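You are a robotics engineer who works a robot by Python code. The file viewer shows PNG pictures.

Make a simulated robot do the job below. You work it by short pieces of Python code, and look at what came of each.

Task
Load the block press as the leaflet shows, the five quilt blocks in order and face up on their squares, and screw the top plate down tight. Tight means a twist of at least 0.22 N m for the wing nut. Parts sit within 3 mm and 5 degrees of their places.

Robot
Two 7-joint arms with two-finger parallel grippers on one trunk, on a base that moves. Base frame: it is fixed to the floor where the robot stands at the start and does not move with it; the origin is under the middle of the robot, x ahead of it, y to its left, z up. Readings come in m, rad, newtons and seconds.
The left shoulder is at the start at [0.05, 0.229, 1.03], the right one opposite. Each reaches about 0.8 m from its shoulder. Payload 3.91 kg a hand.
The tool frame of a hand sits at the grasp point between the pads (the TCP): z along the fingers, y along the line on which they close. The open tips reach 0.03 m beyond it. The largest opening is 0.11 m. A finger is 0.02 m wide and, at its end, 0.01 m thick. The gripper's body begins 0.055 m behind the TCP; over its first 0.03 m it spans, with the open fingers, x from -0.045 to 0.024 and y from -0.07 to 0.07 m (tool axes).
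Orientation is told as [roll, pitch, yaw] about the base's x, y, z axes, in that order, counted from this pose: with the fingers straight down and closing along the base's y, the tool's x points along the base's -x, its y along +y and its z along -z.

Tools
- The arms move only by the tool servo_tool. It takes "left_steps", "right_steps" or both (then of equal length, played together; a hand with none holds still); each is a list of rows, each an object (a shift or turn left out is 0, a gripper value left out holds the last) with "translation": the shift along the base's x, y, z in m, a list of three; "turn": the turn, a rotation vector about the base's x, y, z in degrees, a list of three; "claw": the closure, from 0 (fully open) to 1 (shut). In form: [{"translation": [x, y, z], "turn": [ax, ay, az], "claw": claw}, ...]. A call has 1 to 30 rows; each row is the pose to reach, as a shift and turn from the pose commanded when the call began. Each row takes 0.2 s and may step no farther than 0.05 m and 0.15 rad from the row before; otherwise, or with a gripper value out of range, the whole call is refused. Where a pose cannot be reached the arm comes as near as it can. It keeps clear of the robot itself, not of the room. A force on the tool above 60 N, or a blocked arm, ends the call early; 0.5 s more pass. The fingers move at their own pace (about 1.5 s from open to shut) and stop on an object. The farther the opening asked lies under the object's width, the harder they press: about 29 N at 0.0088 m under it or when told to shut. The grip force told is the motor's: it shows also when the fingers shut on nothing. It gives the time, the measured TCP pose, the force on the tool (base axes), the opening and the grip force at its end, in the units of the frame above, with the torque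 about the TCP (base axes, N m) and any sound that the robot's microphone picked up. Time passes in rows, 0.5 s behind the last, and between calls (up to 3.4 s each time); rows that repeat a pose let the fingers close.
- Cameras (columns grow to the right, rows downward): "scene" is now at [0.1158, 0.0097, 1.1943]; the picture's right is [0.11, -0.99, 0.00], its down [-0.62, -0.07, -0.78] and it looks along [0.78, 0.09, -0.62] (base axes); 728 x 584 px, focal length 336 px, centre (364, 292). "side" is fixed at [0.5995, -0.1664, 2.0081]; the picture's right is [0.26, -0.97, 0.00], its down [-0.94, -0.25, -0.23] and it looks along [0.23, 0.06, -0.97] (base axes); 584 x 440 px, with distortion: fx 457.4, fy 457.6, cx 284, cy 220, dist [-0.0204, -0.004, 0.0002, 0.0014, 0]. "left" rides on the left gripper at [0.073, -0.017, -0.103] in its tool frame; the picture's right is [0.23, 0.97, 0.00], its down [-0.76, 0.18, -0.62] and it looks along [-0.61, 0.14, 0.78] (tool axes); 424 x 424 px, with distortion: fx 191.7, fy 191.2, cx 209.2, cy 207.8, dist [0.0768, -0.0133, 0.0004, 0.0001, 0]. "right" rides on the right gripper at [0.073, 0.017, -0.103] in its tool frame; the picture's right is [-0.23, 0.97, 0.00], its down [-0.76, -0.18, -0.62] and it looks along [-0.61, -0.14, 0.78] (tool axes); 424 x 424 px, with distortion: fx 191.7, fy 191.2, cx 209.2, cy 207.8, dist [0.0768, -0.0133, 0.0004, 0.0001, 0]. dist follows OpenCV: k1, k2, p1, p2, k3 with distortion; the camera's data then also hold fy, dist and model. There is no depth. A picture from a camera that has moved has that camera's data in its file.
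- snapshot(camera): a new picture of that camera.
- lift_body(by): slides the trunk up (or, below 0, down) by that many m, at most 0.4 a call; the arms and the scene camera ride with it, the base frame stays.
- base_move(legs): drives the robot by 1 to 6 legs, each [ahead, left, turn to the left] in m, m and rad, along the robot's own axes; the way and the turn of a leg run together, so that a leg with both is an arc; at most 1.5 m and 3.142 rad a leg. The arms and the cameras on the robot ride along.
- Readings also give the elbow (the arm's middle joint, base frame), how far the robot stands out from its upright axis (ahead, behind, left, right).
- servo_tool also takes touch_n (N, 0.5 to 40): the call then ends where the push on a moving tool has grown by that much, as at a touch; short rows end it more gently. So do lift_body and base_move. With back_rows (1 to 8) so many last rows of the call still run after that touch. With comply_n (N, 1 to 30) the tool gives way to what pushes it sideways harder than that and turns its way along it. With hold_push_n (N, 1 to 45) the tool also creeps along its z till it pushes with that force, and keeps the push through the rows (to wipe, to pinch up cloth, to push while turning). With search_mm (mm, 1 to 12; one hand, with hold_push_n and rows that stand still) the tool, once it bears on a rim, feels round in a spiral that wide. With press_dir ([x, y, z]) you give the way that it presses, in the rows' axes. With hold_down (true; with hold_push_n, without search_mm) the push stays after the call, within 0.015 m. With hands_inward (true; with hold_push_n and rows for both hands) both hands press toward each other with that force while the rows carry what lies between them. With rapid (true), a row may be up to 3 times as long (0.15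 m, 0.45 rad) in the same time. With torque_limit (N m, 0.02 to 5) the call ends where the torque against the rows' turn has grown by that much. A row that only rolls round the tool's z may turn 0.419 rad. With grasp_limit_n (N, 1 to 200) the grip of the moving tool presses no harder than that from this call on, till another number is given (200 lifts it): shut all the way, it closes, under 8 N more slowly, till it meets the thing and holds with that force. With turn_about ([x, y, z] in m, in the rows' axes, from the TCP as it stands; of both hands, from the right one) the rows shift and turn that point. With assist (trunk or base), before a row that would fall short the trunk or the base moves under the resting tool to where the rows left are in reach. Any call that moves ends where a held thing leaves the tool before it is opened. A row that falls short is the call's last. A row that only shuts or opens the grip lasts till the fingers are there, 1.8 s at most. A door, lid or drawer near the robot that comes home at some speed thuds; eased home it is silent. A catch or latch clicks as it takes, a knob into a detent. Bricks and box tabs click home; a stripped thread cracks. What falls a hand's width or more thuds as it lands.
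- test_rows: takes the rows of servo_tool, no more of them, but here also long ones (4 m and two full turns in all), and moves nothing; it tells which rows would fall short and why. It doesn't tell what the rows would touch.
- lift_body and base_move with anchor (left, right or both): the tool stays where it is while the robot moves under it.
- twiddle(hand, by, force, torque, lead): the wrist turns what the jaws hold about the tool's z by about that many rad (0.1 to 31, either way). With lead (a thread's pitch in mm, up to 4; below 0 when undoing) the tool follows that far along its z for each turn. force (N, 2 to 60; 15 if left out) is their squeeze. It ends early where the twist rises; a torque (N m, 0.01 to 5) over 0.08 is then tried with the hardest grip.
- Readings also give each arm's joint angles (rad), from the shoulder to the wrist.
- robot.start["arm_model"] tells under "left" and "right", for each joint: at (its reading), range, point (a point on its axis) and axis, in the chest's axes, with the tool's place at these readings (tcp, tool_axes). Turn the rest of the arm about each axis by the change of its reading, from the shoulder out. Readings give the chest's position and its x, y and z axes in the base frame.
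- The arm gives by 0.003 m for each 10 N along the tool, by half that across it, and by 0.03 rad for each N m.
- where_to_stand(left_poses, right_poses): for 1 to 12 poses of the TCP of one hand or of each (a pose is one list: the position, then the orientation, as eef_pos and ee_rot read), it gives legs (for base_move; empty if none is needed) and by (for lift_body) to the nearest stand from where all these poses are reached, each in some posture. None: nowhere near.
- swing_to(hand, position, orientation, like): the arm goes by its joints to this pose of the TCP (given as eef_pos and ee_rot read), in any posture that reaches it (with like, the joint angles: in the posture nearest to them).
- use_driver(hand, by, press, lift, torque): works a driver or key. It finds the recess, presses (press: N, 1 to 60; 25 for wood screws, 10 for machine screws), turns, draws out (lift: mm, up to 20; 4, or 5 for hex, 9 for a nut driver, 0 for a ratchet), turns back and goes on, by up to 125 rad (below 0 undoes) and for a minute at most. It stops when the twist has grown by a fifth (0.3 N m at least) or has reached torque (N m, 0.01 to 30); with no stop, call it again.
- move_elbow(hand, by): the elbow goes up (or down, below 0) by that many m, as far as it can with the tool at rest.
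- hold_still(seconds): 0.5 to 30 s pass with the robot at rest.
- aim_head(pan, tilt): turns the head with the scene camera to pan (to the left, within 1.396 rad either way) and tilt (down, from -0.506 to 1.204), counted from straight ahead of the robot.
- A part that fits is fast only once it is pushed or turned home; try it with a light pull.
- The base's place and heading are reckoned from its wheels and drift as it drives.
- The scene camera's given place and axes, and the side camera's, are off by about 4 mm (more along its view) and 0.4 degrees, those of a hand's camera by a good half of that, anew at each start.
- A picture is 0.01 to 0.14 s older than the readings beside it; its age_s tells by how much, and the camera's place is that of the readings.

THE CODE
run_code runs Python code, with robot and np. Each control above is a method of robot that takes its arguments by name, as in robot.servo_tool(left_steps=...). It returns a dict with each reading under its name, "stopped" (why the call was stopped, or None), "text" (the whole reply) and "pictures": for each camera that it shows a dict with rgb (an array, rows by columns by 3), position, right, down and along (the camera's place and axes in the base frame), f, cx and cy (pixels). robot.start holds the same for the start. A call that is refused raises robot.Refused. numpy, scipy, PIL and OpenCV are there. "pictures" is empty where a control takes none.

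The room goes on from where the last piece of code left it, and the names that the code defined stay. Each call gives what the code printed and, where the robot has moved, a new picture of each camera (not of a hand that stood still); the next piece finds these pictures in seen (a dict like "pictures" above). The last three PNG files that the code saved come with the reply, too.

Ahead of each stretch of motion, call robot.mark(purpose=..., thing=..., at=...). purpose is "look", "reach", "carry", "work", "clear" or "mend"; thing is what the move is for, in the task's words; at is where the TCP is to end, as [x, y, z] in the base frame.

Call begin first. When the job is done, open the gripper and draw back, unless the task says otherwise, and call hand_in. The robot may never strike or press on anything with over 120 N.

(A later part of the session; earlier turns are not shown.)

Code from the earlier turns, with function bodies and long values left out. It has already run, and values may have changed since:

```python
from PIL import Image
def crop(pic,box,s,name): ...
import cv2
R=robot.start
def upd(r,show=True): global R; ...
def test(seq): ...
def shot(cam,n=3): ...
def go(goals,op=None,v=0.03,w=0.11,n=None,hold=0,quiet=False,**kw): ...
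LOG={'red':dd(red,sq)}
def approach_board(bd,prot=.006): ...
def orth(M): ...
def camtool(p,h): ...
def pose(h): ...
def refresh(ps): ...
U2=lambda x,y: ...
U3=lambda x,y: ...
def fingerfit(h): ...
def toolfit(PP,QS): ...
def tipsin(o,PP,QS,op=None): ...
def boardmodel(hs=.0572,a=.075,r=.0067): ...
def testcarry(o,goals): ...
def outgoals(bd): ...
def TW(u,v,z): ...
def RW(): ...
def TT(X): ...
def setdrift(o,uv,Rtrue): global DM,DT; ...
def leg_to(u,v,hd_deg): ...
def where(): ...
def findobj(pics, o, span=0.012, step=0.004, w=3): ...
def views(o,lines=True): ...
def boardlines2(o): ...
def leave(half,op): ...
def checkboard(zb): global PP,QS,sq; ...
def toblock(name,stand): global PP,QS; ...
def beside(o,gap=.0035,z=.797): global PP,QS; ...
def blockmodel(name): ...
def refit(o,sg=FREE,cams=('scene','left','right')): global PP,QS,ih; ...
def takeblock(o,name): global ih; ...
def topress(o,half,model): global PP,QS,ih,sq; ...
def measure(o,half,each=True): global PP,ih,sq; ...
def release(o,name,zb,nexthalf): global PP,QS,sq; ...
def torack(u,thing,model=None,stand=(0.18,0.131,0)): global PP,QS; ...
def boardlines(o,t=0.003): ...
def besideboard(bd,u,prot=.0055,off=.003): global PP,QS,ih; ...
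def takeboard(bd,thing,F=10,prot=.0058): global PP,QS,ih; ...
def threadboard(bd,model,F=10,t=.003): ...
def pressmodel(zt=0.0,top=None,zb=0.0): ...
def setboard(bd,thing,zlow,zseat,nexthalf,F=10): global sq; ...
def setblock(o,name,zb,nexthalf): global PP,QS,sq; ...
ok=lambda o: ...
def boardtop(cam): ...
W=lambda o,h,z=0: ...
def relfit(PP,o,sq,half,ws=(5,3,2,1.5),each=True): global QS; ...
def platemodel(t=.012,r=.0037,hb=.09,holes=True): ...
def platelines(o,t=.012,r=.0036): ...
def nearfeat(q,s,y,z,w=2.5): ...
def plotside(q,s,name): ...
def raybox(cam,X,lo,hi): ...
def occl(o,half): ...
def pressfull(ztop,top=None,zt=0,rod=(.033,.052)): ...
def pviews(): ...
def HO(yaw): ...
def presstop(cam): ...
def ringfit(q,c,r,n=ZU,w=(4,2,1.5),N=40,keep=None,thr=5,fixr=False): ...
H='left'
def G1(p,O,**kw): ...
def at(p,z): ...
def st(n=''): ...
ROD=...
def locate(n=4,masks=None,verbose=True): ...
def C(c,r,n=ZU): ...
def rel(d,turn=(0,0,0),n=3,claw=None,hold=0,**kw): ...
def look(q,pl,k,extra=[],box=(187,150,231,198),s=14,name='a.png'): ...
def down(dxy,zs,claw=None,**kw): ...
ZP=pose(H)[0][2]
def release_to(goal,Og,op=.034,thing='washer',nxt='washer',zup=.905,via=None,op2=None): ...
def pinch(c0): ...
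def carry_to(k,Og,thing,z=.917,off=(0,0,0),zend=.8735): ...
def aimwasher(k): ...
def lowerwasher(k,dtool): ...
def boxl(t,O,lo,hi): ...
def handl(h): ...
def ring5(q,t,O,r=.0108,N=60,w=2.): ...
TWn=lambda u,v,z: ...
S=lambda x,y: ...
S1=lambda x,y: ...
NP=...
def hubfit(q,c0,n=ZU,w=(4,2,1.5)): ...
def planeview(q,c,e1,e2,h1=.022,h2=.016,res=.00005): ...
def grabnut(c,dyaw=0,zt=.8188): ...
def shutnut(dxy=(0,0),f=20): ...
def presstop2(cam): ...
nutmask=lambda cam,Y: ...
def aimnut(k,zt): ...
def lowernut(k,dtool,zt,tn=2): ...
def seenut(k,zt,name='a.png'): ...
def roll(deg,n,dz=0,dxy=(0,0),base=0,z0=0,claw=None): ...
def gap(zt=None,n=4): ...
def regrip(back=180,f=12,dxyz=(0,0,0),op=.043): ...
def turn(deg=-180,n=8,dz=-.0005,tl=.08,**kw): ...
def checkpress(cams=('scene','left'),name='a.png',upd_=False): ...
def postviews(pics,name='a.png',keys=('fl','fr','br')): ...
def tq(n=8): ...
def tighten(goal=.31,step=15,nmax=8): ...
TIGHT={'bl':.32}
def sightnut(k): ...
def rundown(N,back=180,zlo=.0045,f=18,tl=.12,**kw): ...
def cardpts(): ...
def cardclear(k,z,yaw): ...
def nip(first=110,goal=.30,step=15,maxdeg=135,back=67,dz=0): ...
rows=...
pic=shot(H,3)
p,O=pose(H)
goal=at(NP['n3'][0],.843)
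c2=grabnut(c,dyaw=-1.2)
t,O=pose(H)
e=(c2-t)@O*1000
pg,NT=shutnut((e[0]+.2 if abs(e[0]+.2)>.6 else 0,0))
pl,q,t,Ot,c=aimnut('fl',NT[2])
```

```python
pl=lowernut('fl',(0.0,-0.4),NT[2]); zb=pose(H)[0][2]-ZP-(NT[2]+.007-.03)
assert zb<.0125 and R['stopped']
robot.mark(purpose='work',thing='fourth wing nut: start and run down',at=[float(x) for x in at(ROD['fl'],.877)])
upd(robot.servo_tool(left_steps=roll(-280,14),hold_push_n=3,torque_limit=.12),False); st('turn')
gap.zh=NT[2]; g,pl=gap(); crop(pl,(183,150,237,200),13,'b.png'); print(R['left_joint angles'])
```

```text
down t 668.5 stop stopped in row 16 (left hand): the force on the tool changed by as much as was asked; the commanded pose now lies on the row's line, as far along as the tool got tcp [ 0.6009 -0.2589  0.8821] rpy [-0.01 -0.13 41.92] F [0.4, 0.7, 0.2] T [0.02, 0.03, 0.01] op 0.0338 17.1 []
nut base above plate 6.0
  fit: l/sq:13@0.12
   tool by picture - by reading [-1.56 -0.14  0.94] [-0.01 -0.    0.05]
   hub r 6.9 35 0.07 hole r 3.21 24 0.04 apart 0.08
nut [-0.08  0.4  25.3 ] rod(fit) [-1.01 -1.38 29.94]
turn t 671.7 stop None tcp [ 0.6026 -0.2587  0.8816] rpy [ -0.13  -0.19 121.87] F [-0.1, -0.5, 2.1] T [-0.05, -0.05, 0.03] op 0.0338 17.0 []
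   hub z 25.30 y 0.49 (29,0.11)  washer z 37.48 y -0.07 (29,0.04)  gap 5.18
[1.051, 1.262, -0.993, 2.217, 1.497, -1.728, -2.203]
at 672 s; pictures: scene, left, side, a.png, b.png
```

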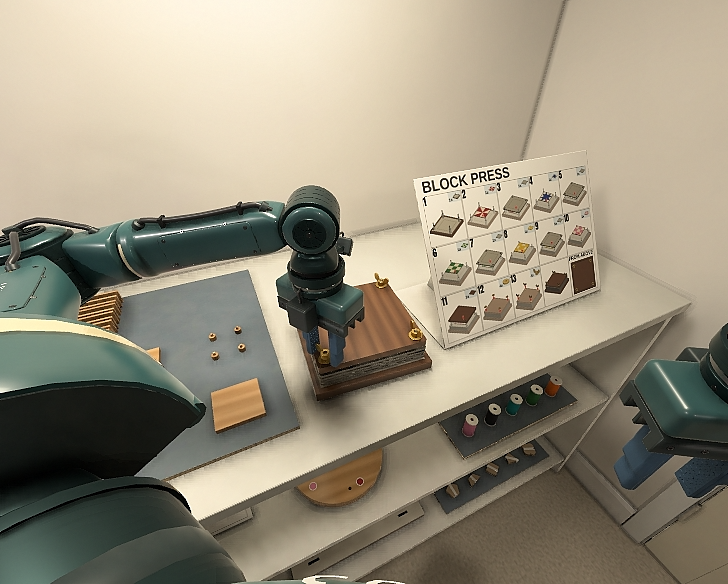

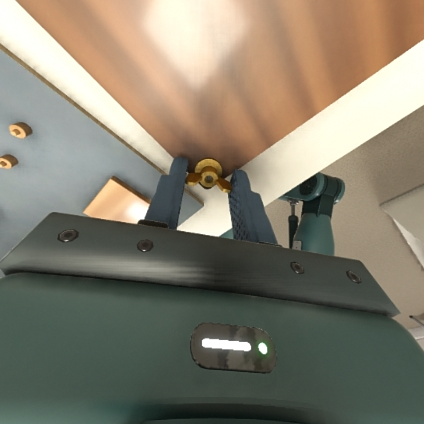

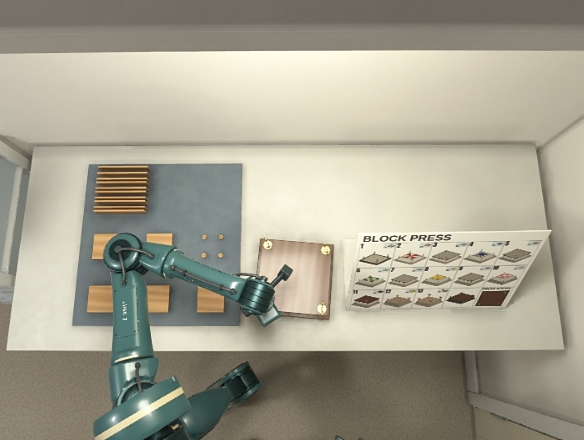

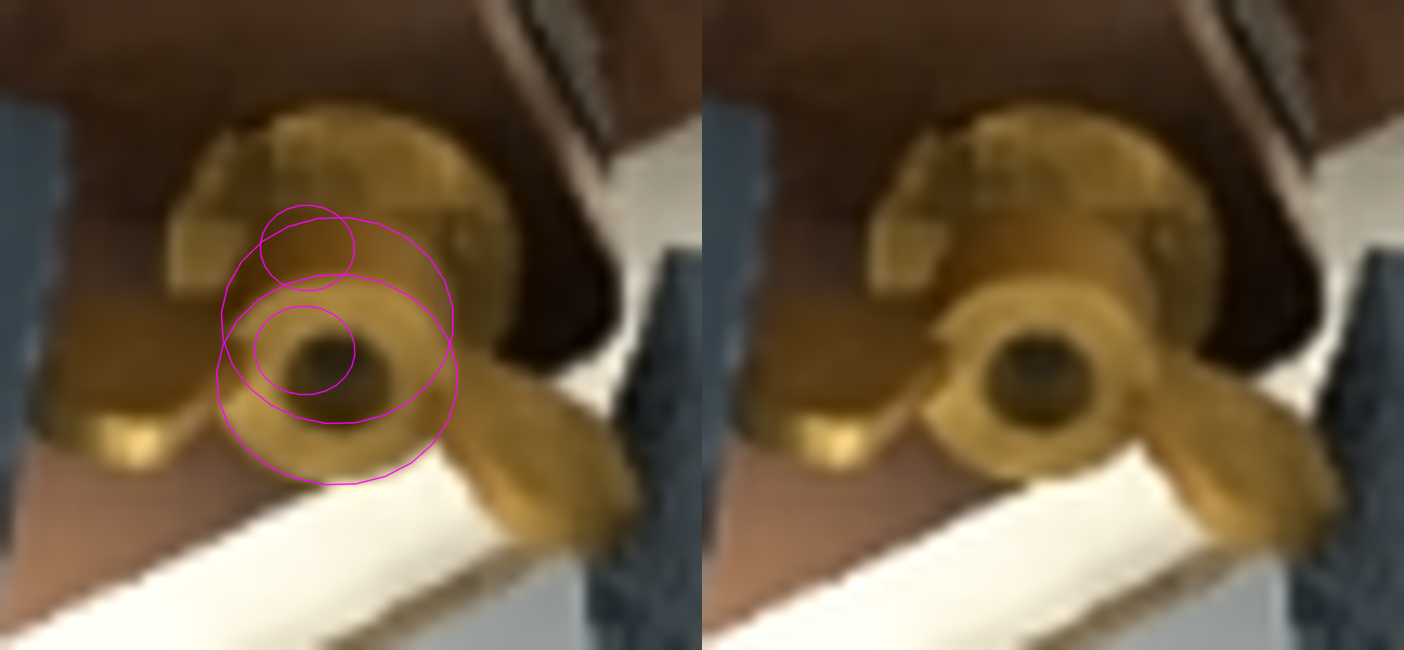

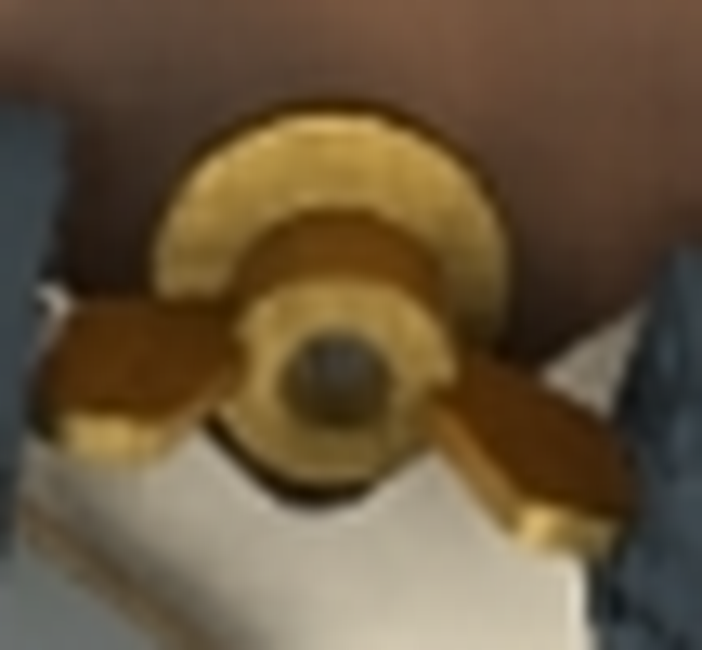

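```python
g=rundown(10)
```

```text
turn t 677.1 stop None tcp [ 0.6019 -0.2584  0.8789] rpy [ -0.09  -0.41 121.87] F [-2.6, -0.1, 0.0] T [-0.01, 0.01, 0.01] op 0.034 15.8 []
   hub z 24.49 y 0.54 (31,0.04)  washer z 35.72 y -0.22 (29,0.04)  gap 4.23
turn t 682.3 stop None tcp [ 0.6016 -0.2579  0.8786] rpy [ -0.13  -0.47 122.07] F [-3.0, 4.0, 0.1] T [0.06, 0.05, 0.06] op 0.0339 16.4 []
   hub z 25.35 y 0.44 (34,0.10)  washer z 36.40 y -0.27 (31,0.03)  gap 4.04
turn t 687.6 stop None tcp [ 0.6023 -0.2588  0.8786] rpy [ -0.02  -0.15 122.08] F [-0.8, 0.0, -0.5] T [0.02, 0.04, 0.04] op 0.034 15.5 []
   hub z 24.62 y 0.44 (32,0.06)  washer z 34.94 y -0.21 (29,0.05)  gap 3.32
turn t 692.8 stop None tcp [ 0.6025 -0.2584  0.8783] rpy [ -0.19  -0.19 122.04] F [-0.6, -0.8, 1.2] T [-0.01, -0.01, 0.03] op 0.034 15.9 []
   hub z 24.25 y 0.34 (31,0.07)  washer z 34.07 y -0.16 (29,0.06)  gap 2.83
turn t 698.1 stop None tcp [ 0.6022 -0.2582  0.8785] rpy [  0.08  -0.23 122.1 ] F [0.4, 0.0, 0.1] T [0.01, 0.0, 0.08] op 0.034 15.5 []
   hub z 24.51 y 0.24 (31,0.09)  washer z 34.03 y -0.22 (29,0.07)  gap 2.52
turn t 703.4 stop None tcp [ 0.602  -0.2595  0.8772] rpy [ -0.17  -0.22 122.07] F [0.1, -0.4, 0.7] T [0.02, 0.04, -0.03] op 0.034 16.1 []
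   hub z 23.93 y 0.28 (34,0.08)  washer z 32.88 y -0.22 (29,0.08)  gap 1.95
turn t 708.5 stop None tcp [ 0.601  -0.2583  0.8774] rpy [ -0.06  -0.02 121.86] F [0.7, -0.1, -0.4] T [0.0, 0.0, 0.07] op 0.034 16.0 []
   hub z 24.23 y 0.27 (34,0.06)  washer z 32.75 y -0.16 (28,0.09)  gap 1.52
turn t 713.9 stop None tcp [ 0.6011 -0.2585  0.8778] rpy [ -0.16  -0.01 121.83] F [0.7, 0.9, -0.1] T [0.01, -0.01, 0.06] op 0.034 16.1 []
   hub z 24.81 y 0.17 (32,0.06)  washer z 32.97 y -0.20 (28,0.07)  gap 1.16
turn t 718.9 stop stopped in row 4 (left hand): the torque grew by the amount asked; the commanded pose is now the measured one tcp [ 0.6005 -0.2595  0.8769] rpy [   0.08   -0.11 -123.23] F [0.9, 1.0, 0.3] T [0.01, 0.0, -0.1] op 0.034 16.1 []
   hub z 26.00 y 0.31 (34,0.09)  washer z 35.75 y -0.33 (31,0.12)  gap 2.74
at 719 s; pictures: scene, left, side, a.png
```

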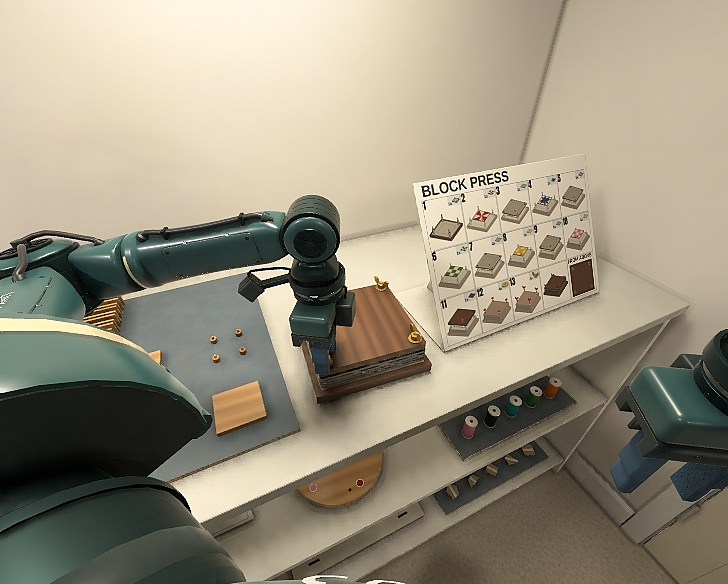

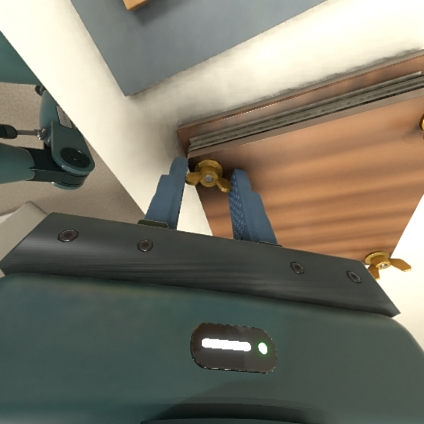

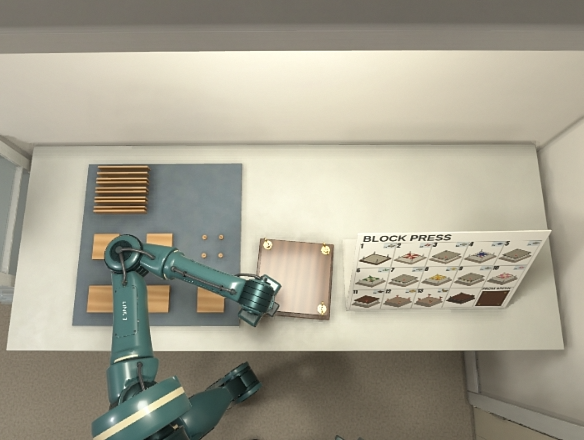

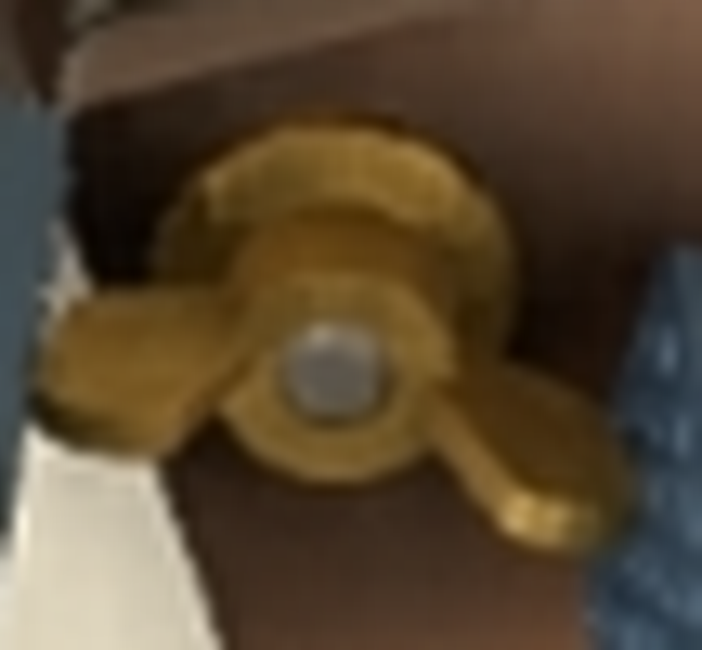

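```python
robot.mark(purpose='work',thing='fourth wing nut: tighten',at=[float(x) for x in pose(H)[0]])
nip(first=125,maxdeg=185,step=18,dz=.0005,back=67)
```

```text
hub grip t 721.3 stop None tcp [ 0.6014 -0.2591  0.8793] rpy [  0.26  -0.14 -55.7 ] F [-0.5, -0.2, 0.4] T [0.02, 0.03, 0.01] op 0.0124 29.5 []
tight t 727.2 stop None tcp [ 0.6023 -0.2592  0.8788] rpy [  0.15  -0.22 179.9 ] F [-0.7, -1.0, 2.3] T [0.03, 0.0, 0.38] op 0.0128 28.8 []
turned 125
at 727 s; pictures: scene, left, side, a.png
```

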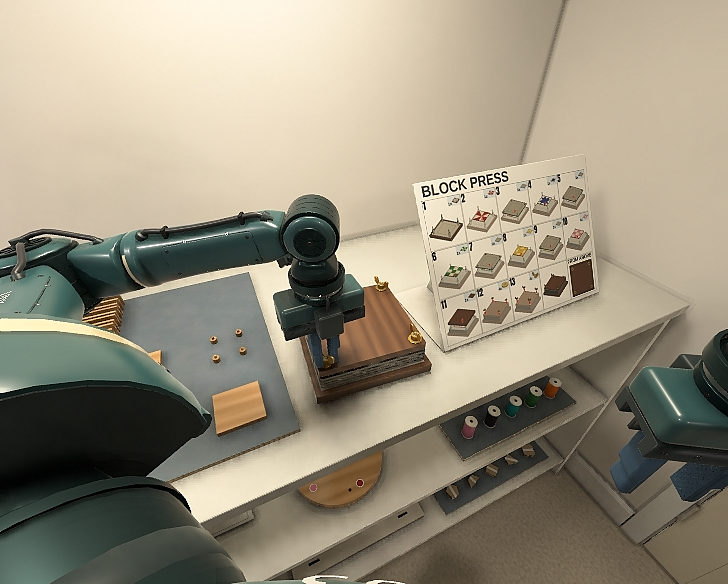

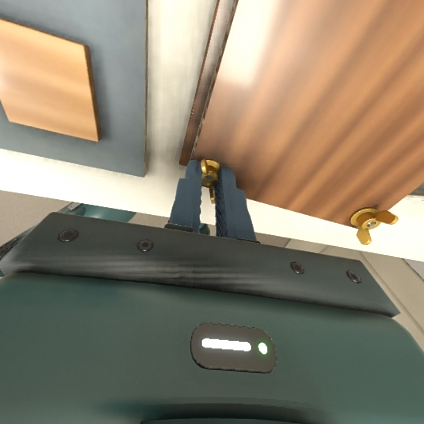

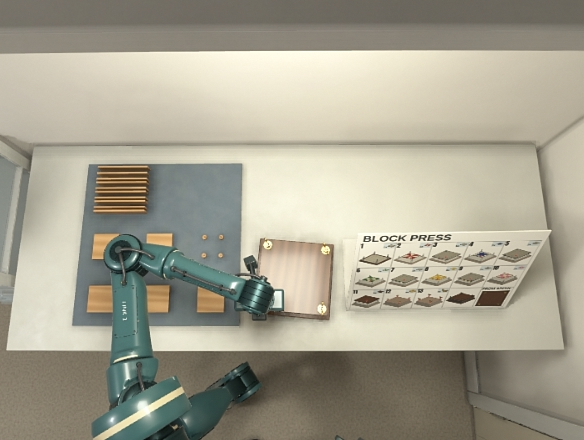

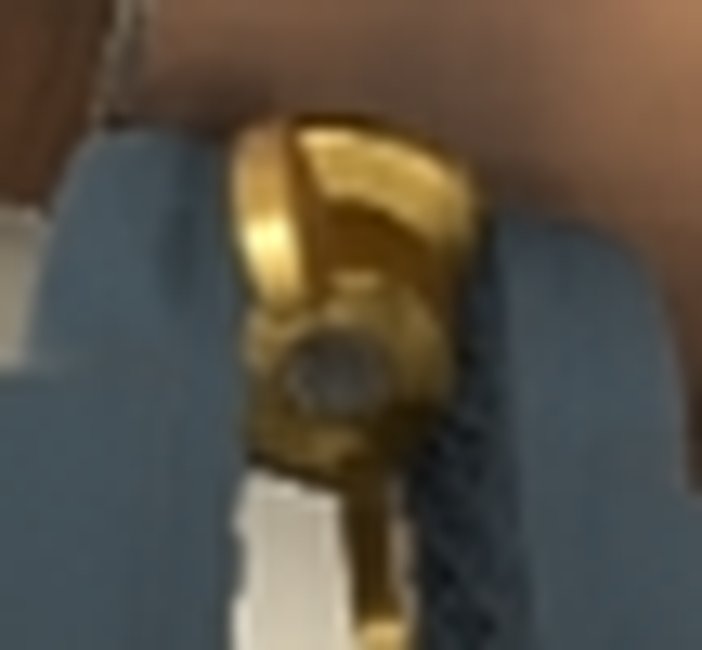

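```python
TIGHT['fl']=.38
p,O=pose(H); goal=TW(.72,-.05,.94)
robot.mark(purpose='clear',thing='fourth wing nut and the loaded press',at=[float(x) for x in goal])
rows=[{'claw':1-.034/.11}]+[{'translation':[0,0,z]} for z in (.008,.024,.04)]
upd(robot.servo_tool(left_steps=rows),False); pic=shot(H,3)
test([{H:(goal,HO(-150))}])
go([{H:(goal,HO(-150))}],op=.08,quiet=True); st('clear')
ps=shot('scene',8); pd=shot('side',8)
crop(ps,(270,240,470,420),5.5,'a.png')
a=np.array(crop(pd,(60,140,580,350),2.4,'b.png')); crop(pic,(170,125,250,205),8,'c.png')
```

```text
every row is in reach
   miss left [-2.1  0.5 -0. ] [-0.17 -0.04 -0.06]
clear t 731.7 stop None tcp [ 0.7179 -0.0496  0.94  ] rpy [   0.17   -0.03 -150.06] F [0.2, 0.3, 0.2] T [0.02, 0.0, 0.01] op 0.0792 0.0 []
at 732 s; pictures: scene, left, side, a.png, b.png, c.png
```

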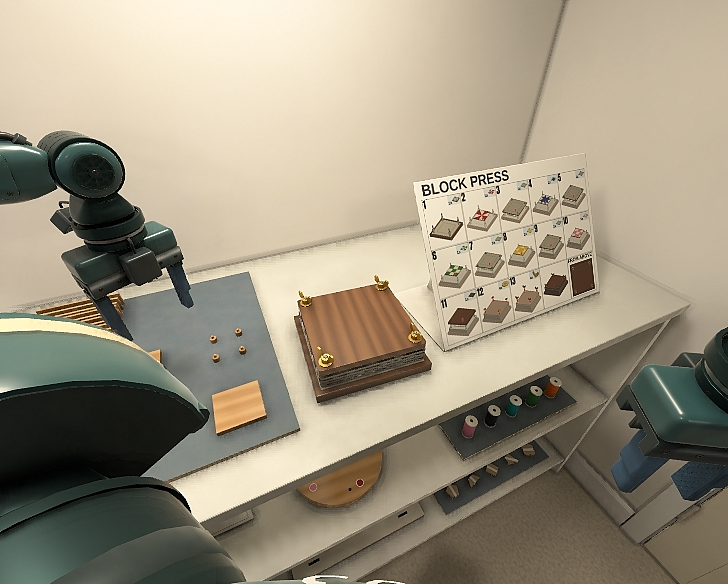

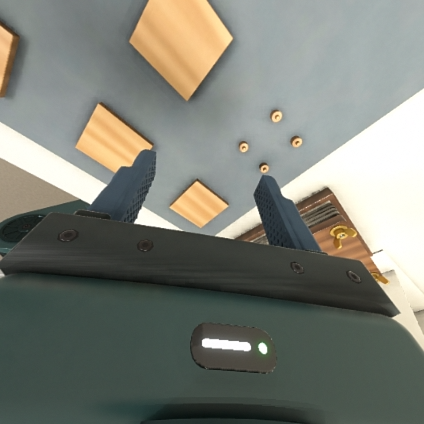

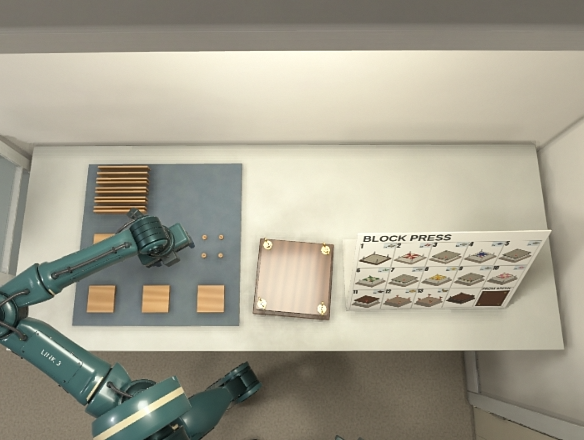

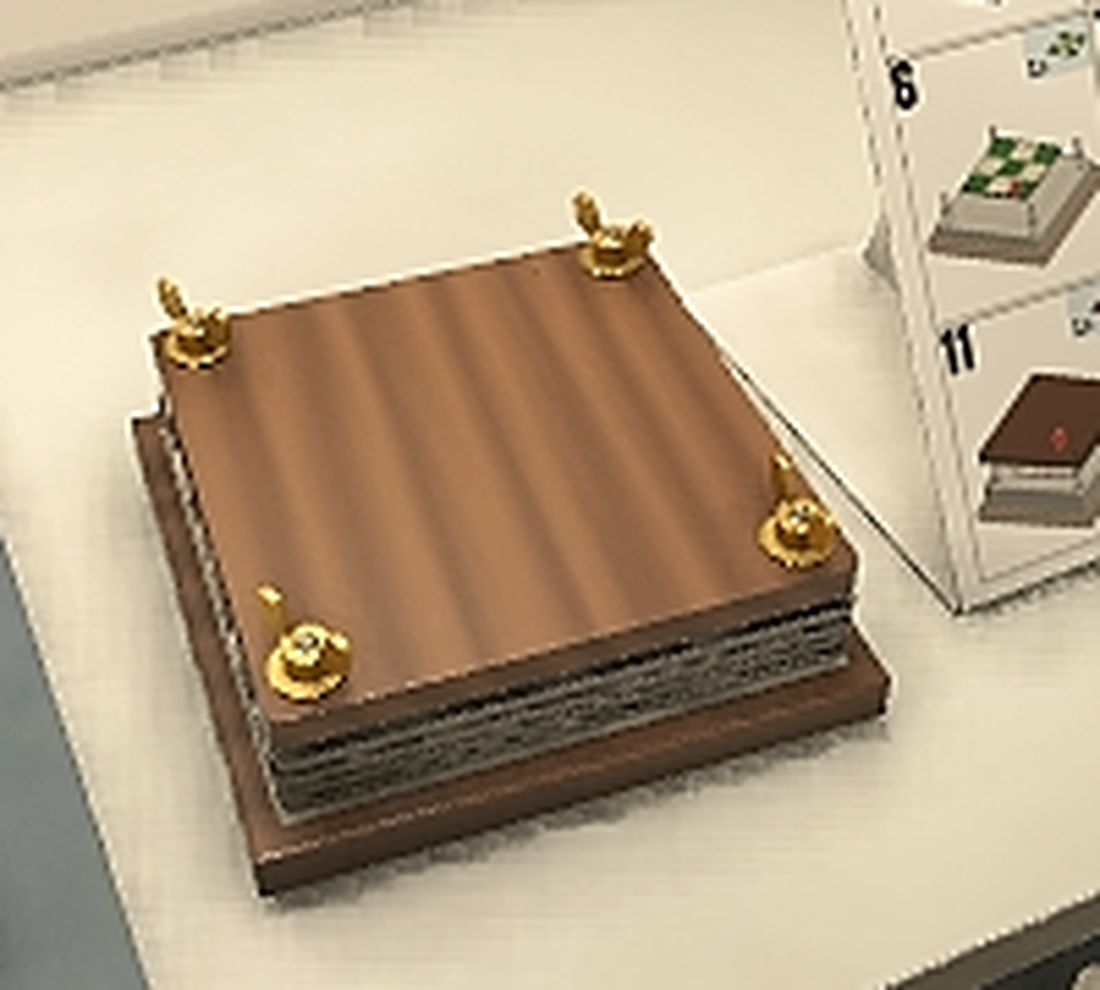

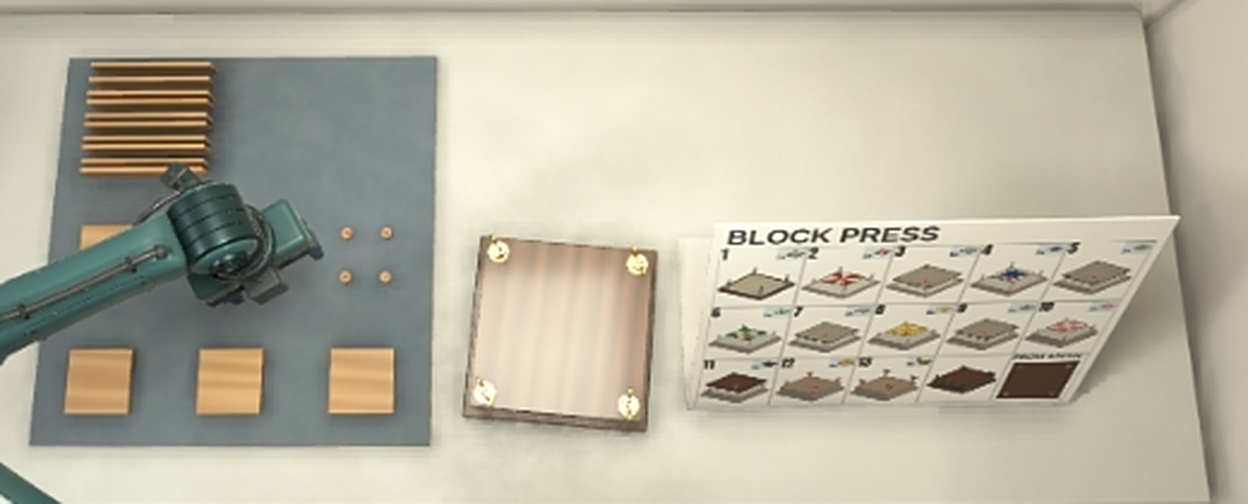

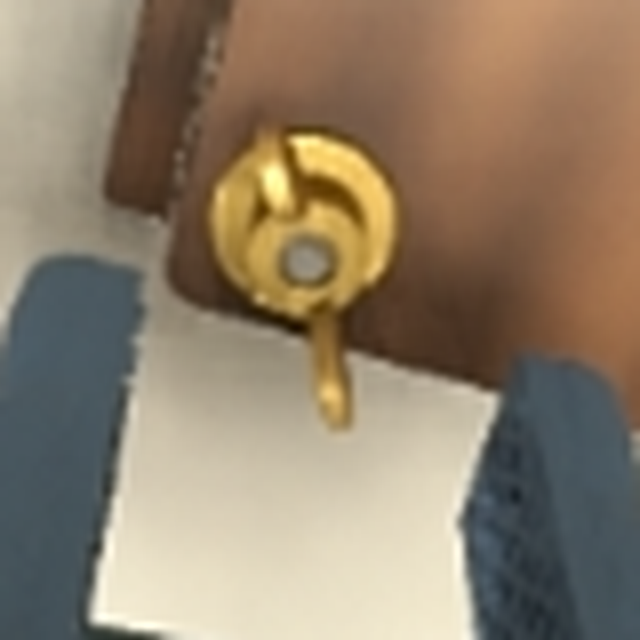

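```python
s0=robot.start['pictures']['side']['rgb']; s1=pd['rgb']
G0,G1_=[cv2.cvtColor(s,cv2.COLOR_RGB2GRAY).astype(np.float32) for s in (s0,s1)]
for nm,(x0,y0,x1,y1) in dict(leaflet=(365,235,520,305),pressfront=(248,312,336,324),mat=(215,158,248,200)).items():
    r=cv2.matchTemplate(G1_[y0-5:y1+5,x0-5:x1+5],G0[y0:y1,x0:x1],cv2.TM_CCOEFF_NORMED); j=np.unravel_index(r.argmax(),r.shape); print(nm,'shift px',j[1]-5,j[0]-5,round(float(r.max()),2))
Image.fromarray(np.vstack([np.array(crop(s,(60,140,580,350),2.2,'a.png')) for s in (s0,s1)])).save('a.png')
print(TIGHT); print(LOG)
```

```text
leaflet shift px 0 0 1.0
pressfront shift px 0 -1 0.71
mat shift px 0 0 1.0
{'bl': 0.32, 'fr': 0.34, 'br': 0.34, 'fl': 0.38}
{'red': (array([-0.6, -0.4,  2.8]), array([-0.03, -0.03,  0.04])), 'b1': (array([0.6, 0.2, 6.8]), array([-0.01,  0.01, -0.02])), 'blue': (array([ 0.7, -0.5,  8.7]), array([-0.01,  0.03,  0.07])), 'second board': (array([ 0.5,  0. , 12.8]), array([-0.11, -0.  ,  0.06])), 'green': (array([ 0.7, -0.3, 15.9]), array([-0.  ,  0.04,  0.23])), 'third board': (array([-0.2, -0.8, 20.1]), array([-0.06,  0.01, -0.05])), 'yellow': (array([ 0.5,  0.1, 21.6]), array([-0.02,  0.03,  0.54])), 'fourth board': (array([ 0.5, -0.8, 25.8]), array([-0.  , -0.  , -0.05])), 'pink': (array([ 0.6, -0.9, 29.1]), array([-0.02,  0.02, -0.01])), 'plate': (array([-0. ,  1.1, 42.1]), array([ 0.17,  0.08, -0.11]))}
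at 732 s; pictures: a.png
```

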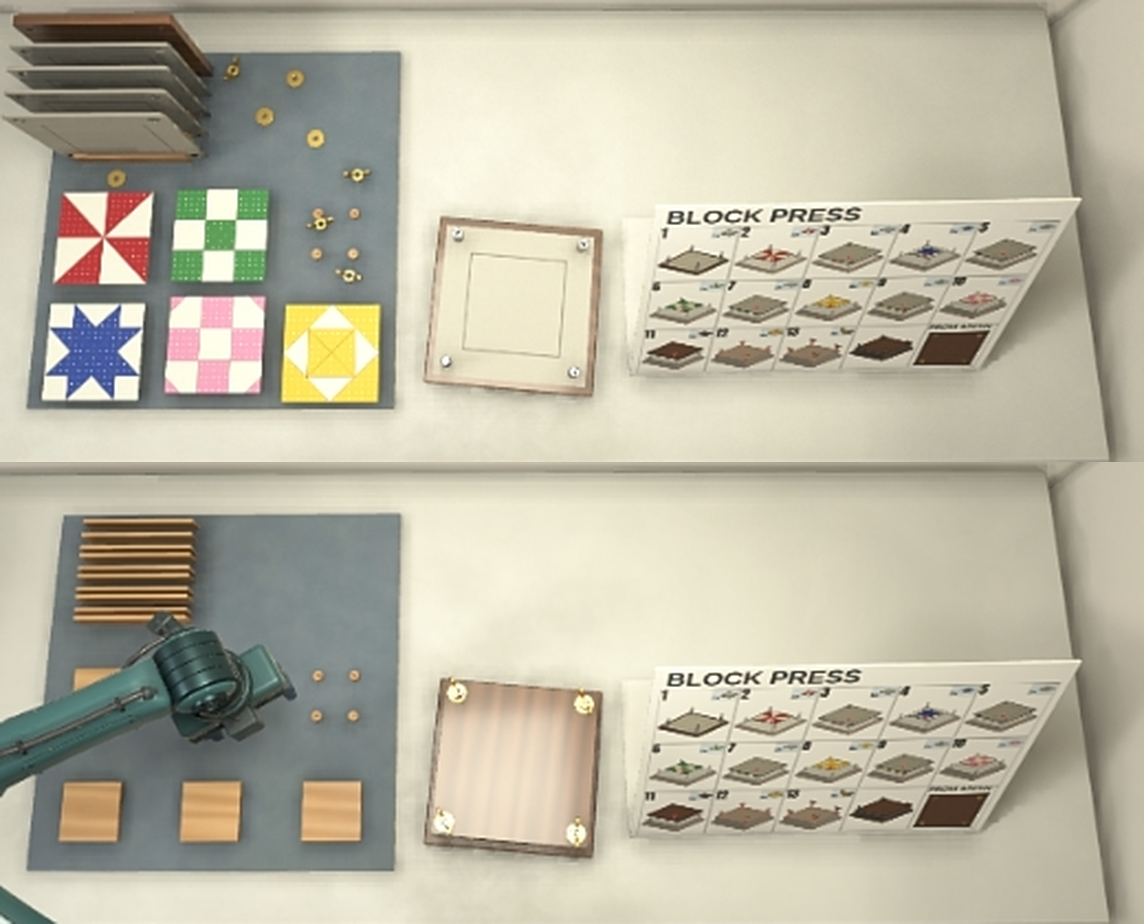

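Request:
hand_in()

```text
Handed in.
```

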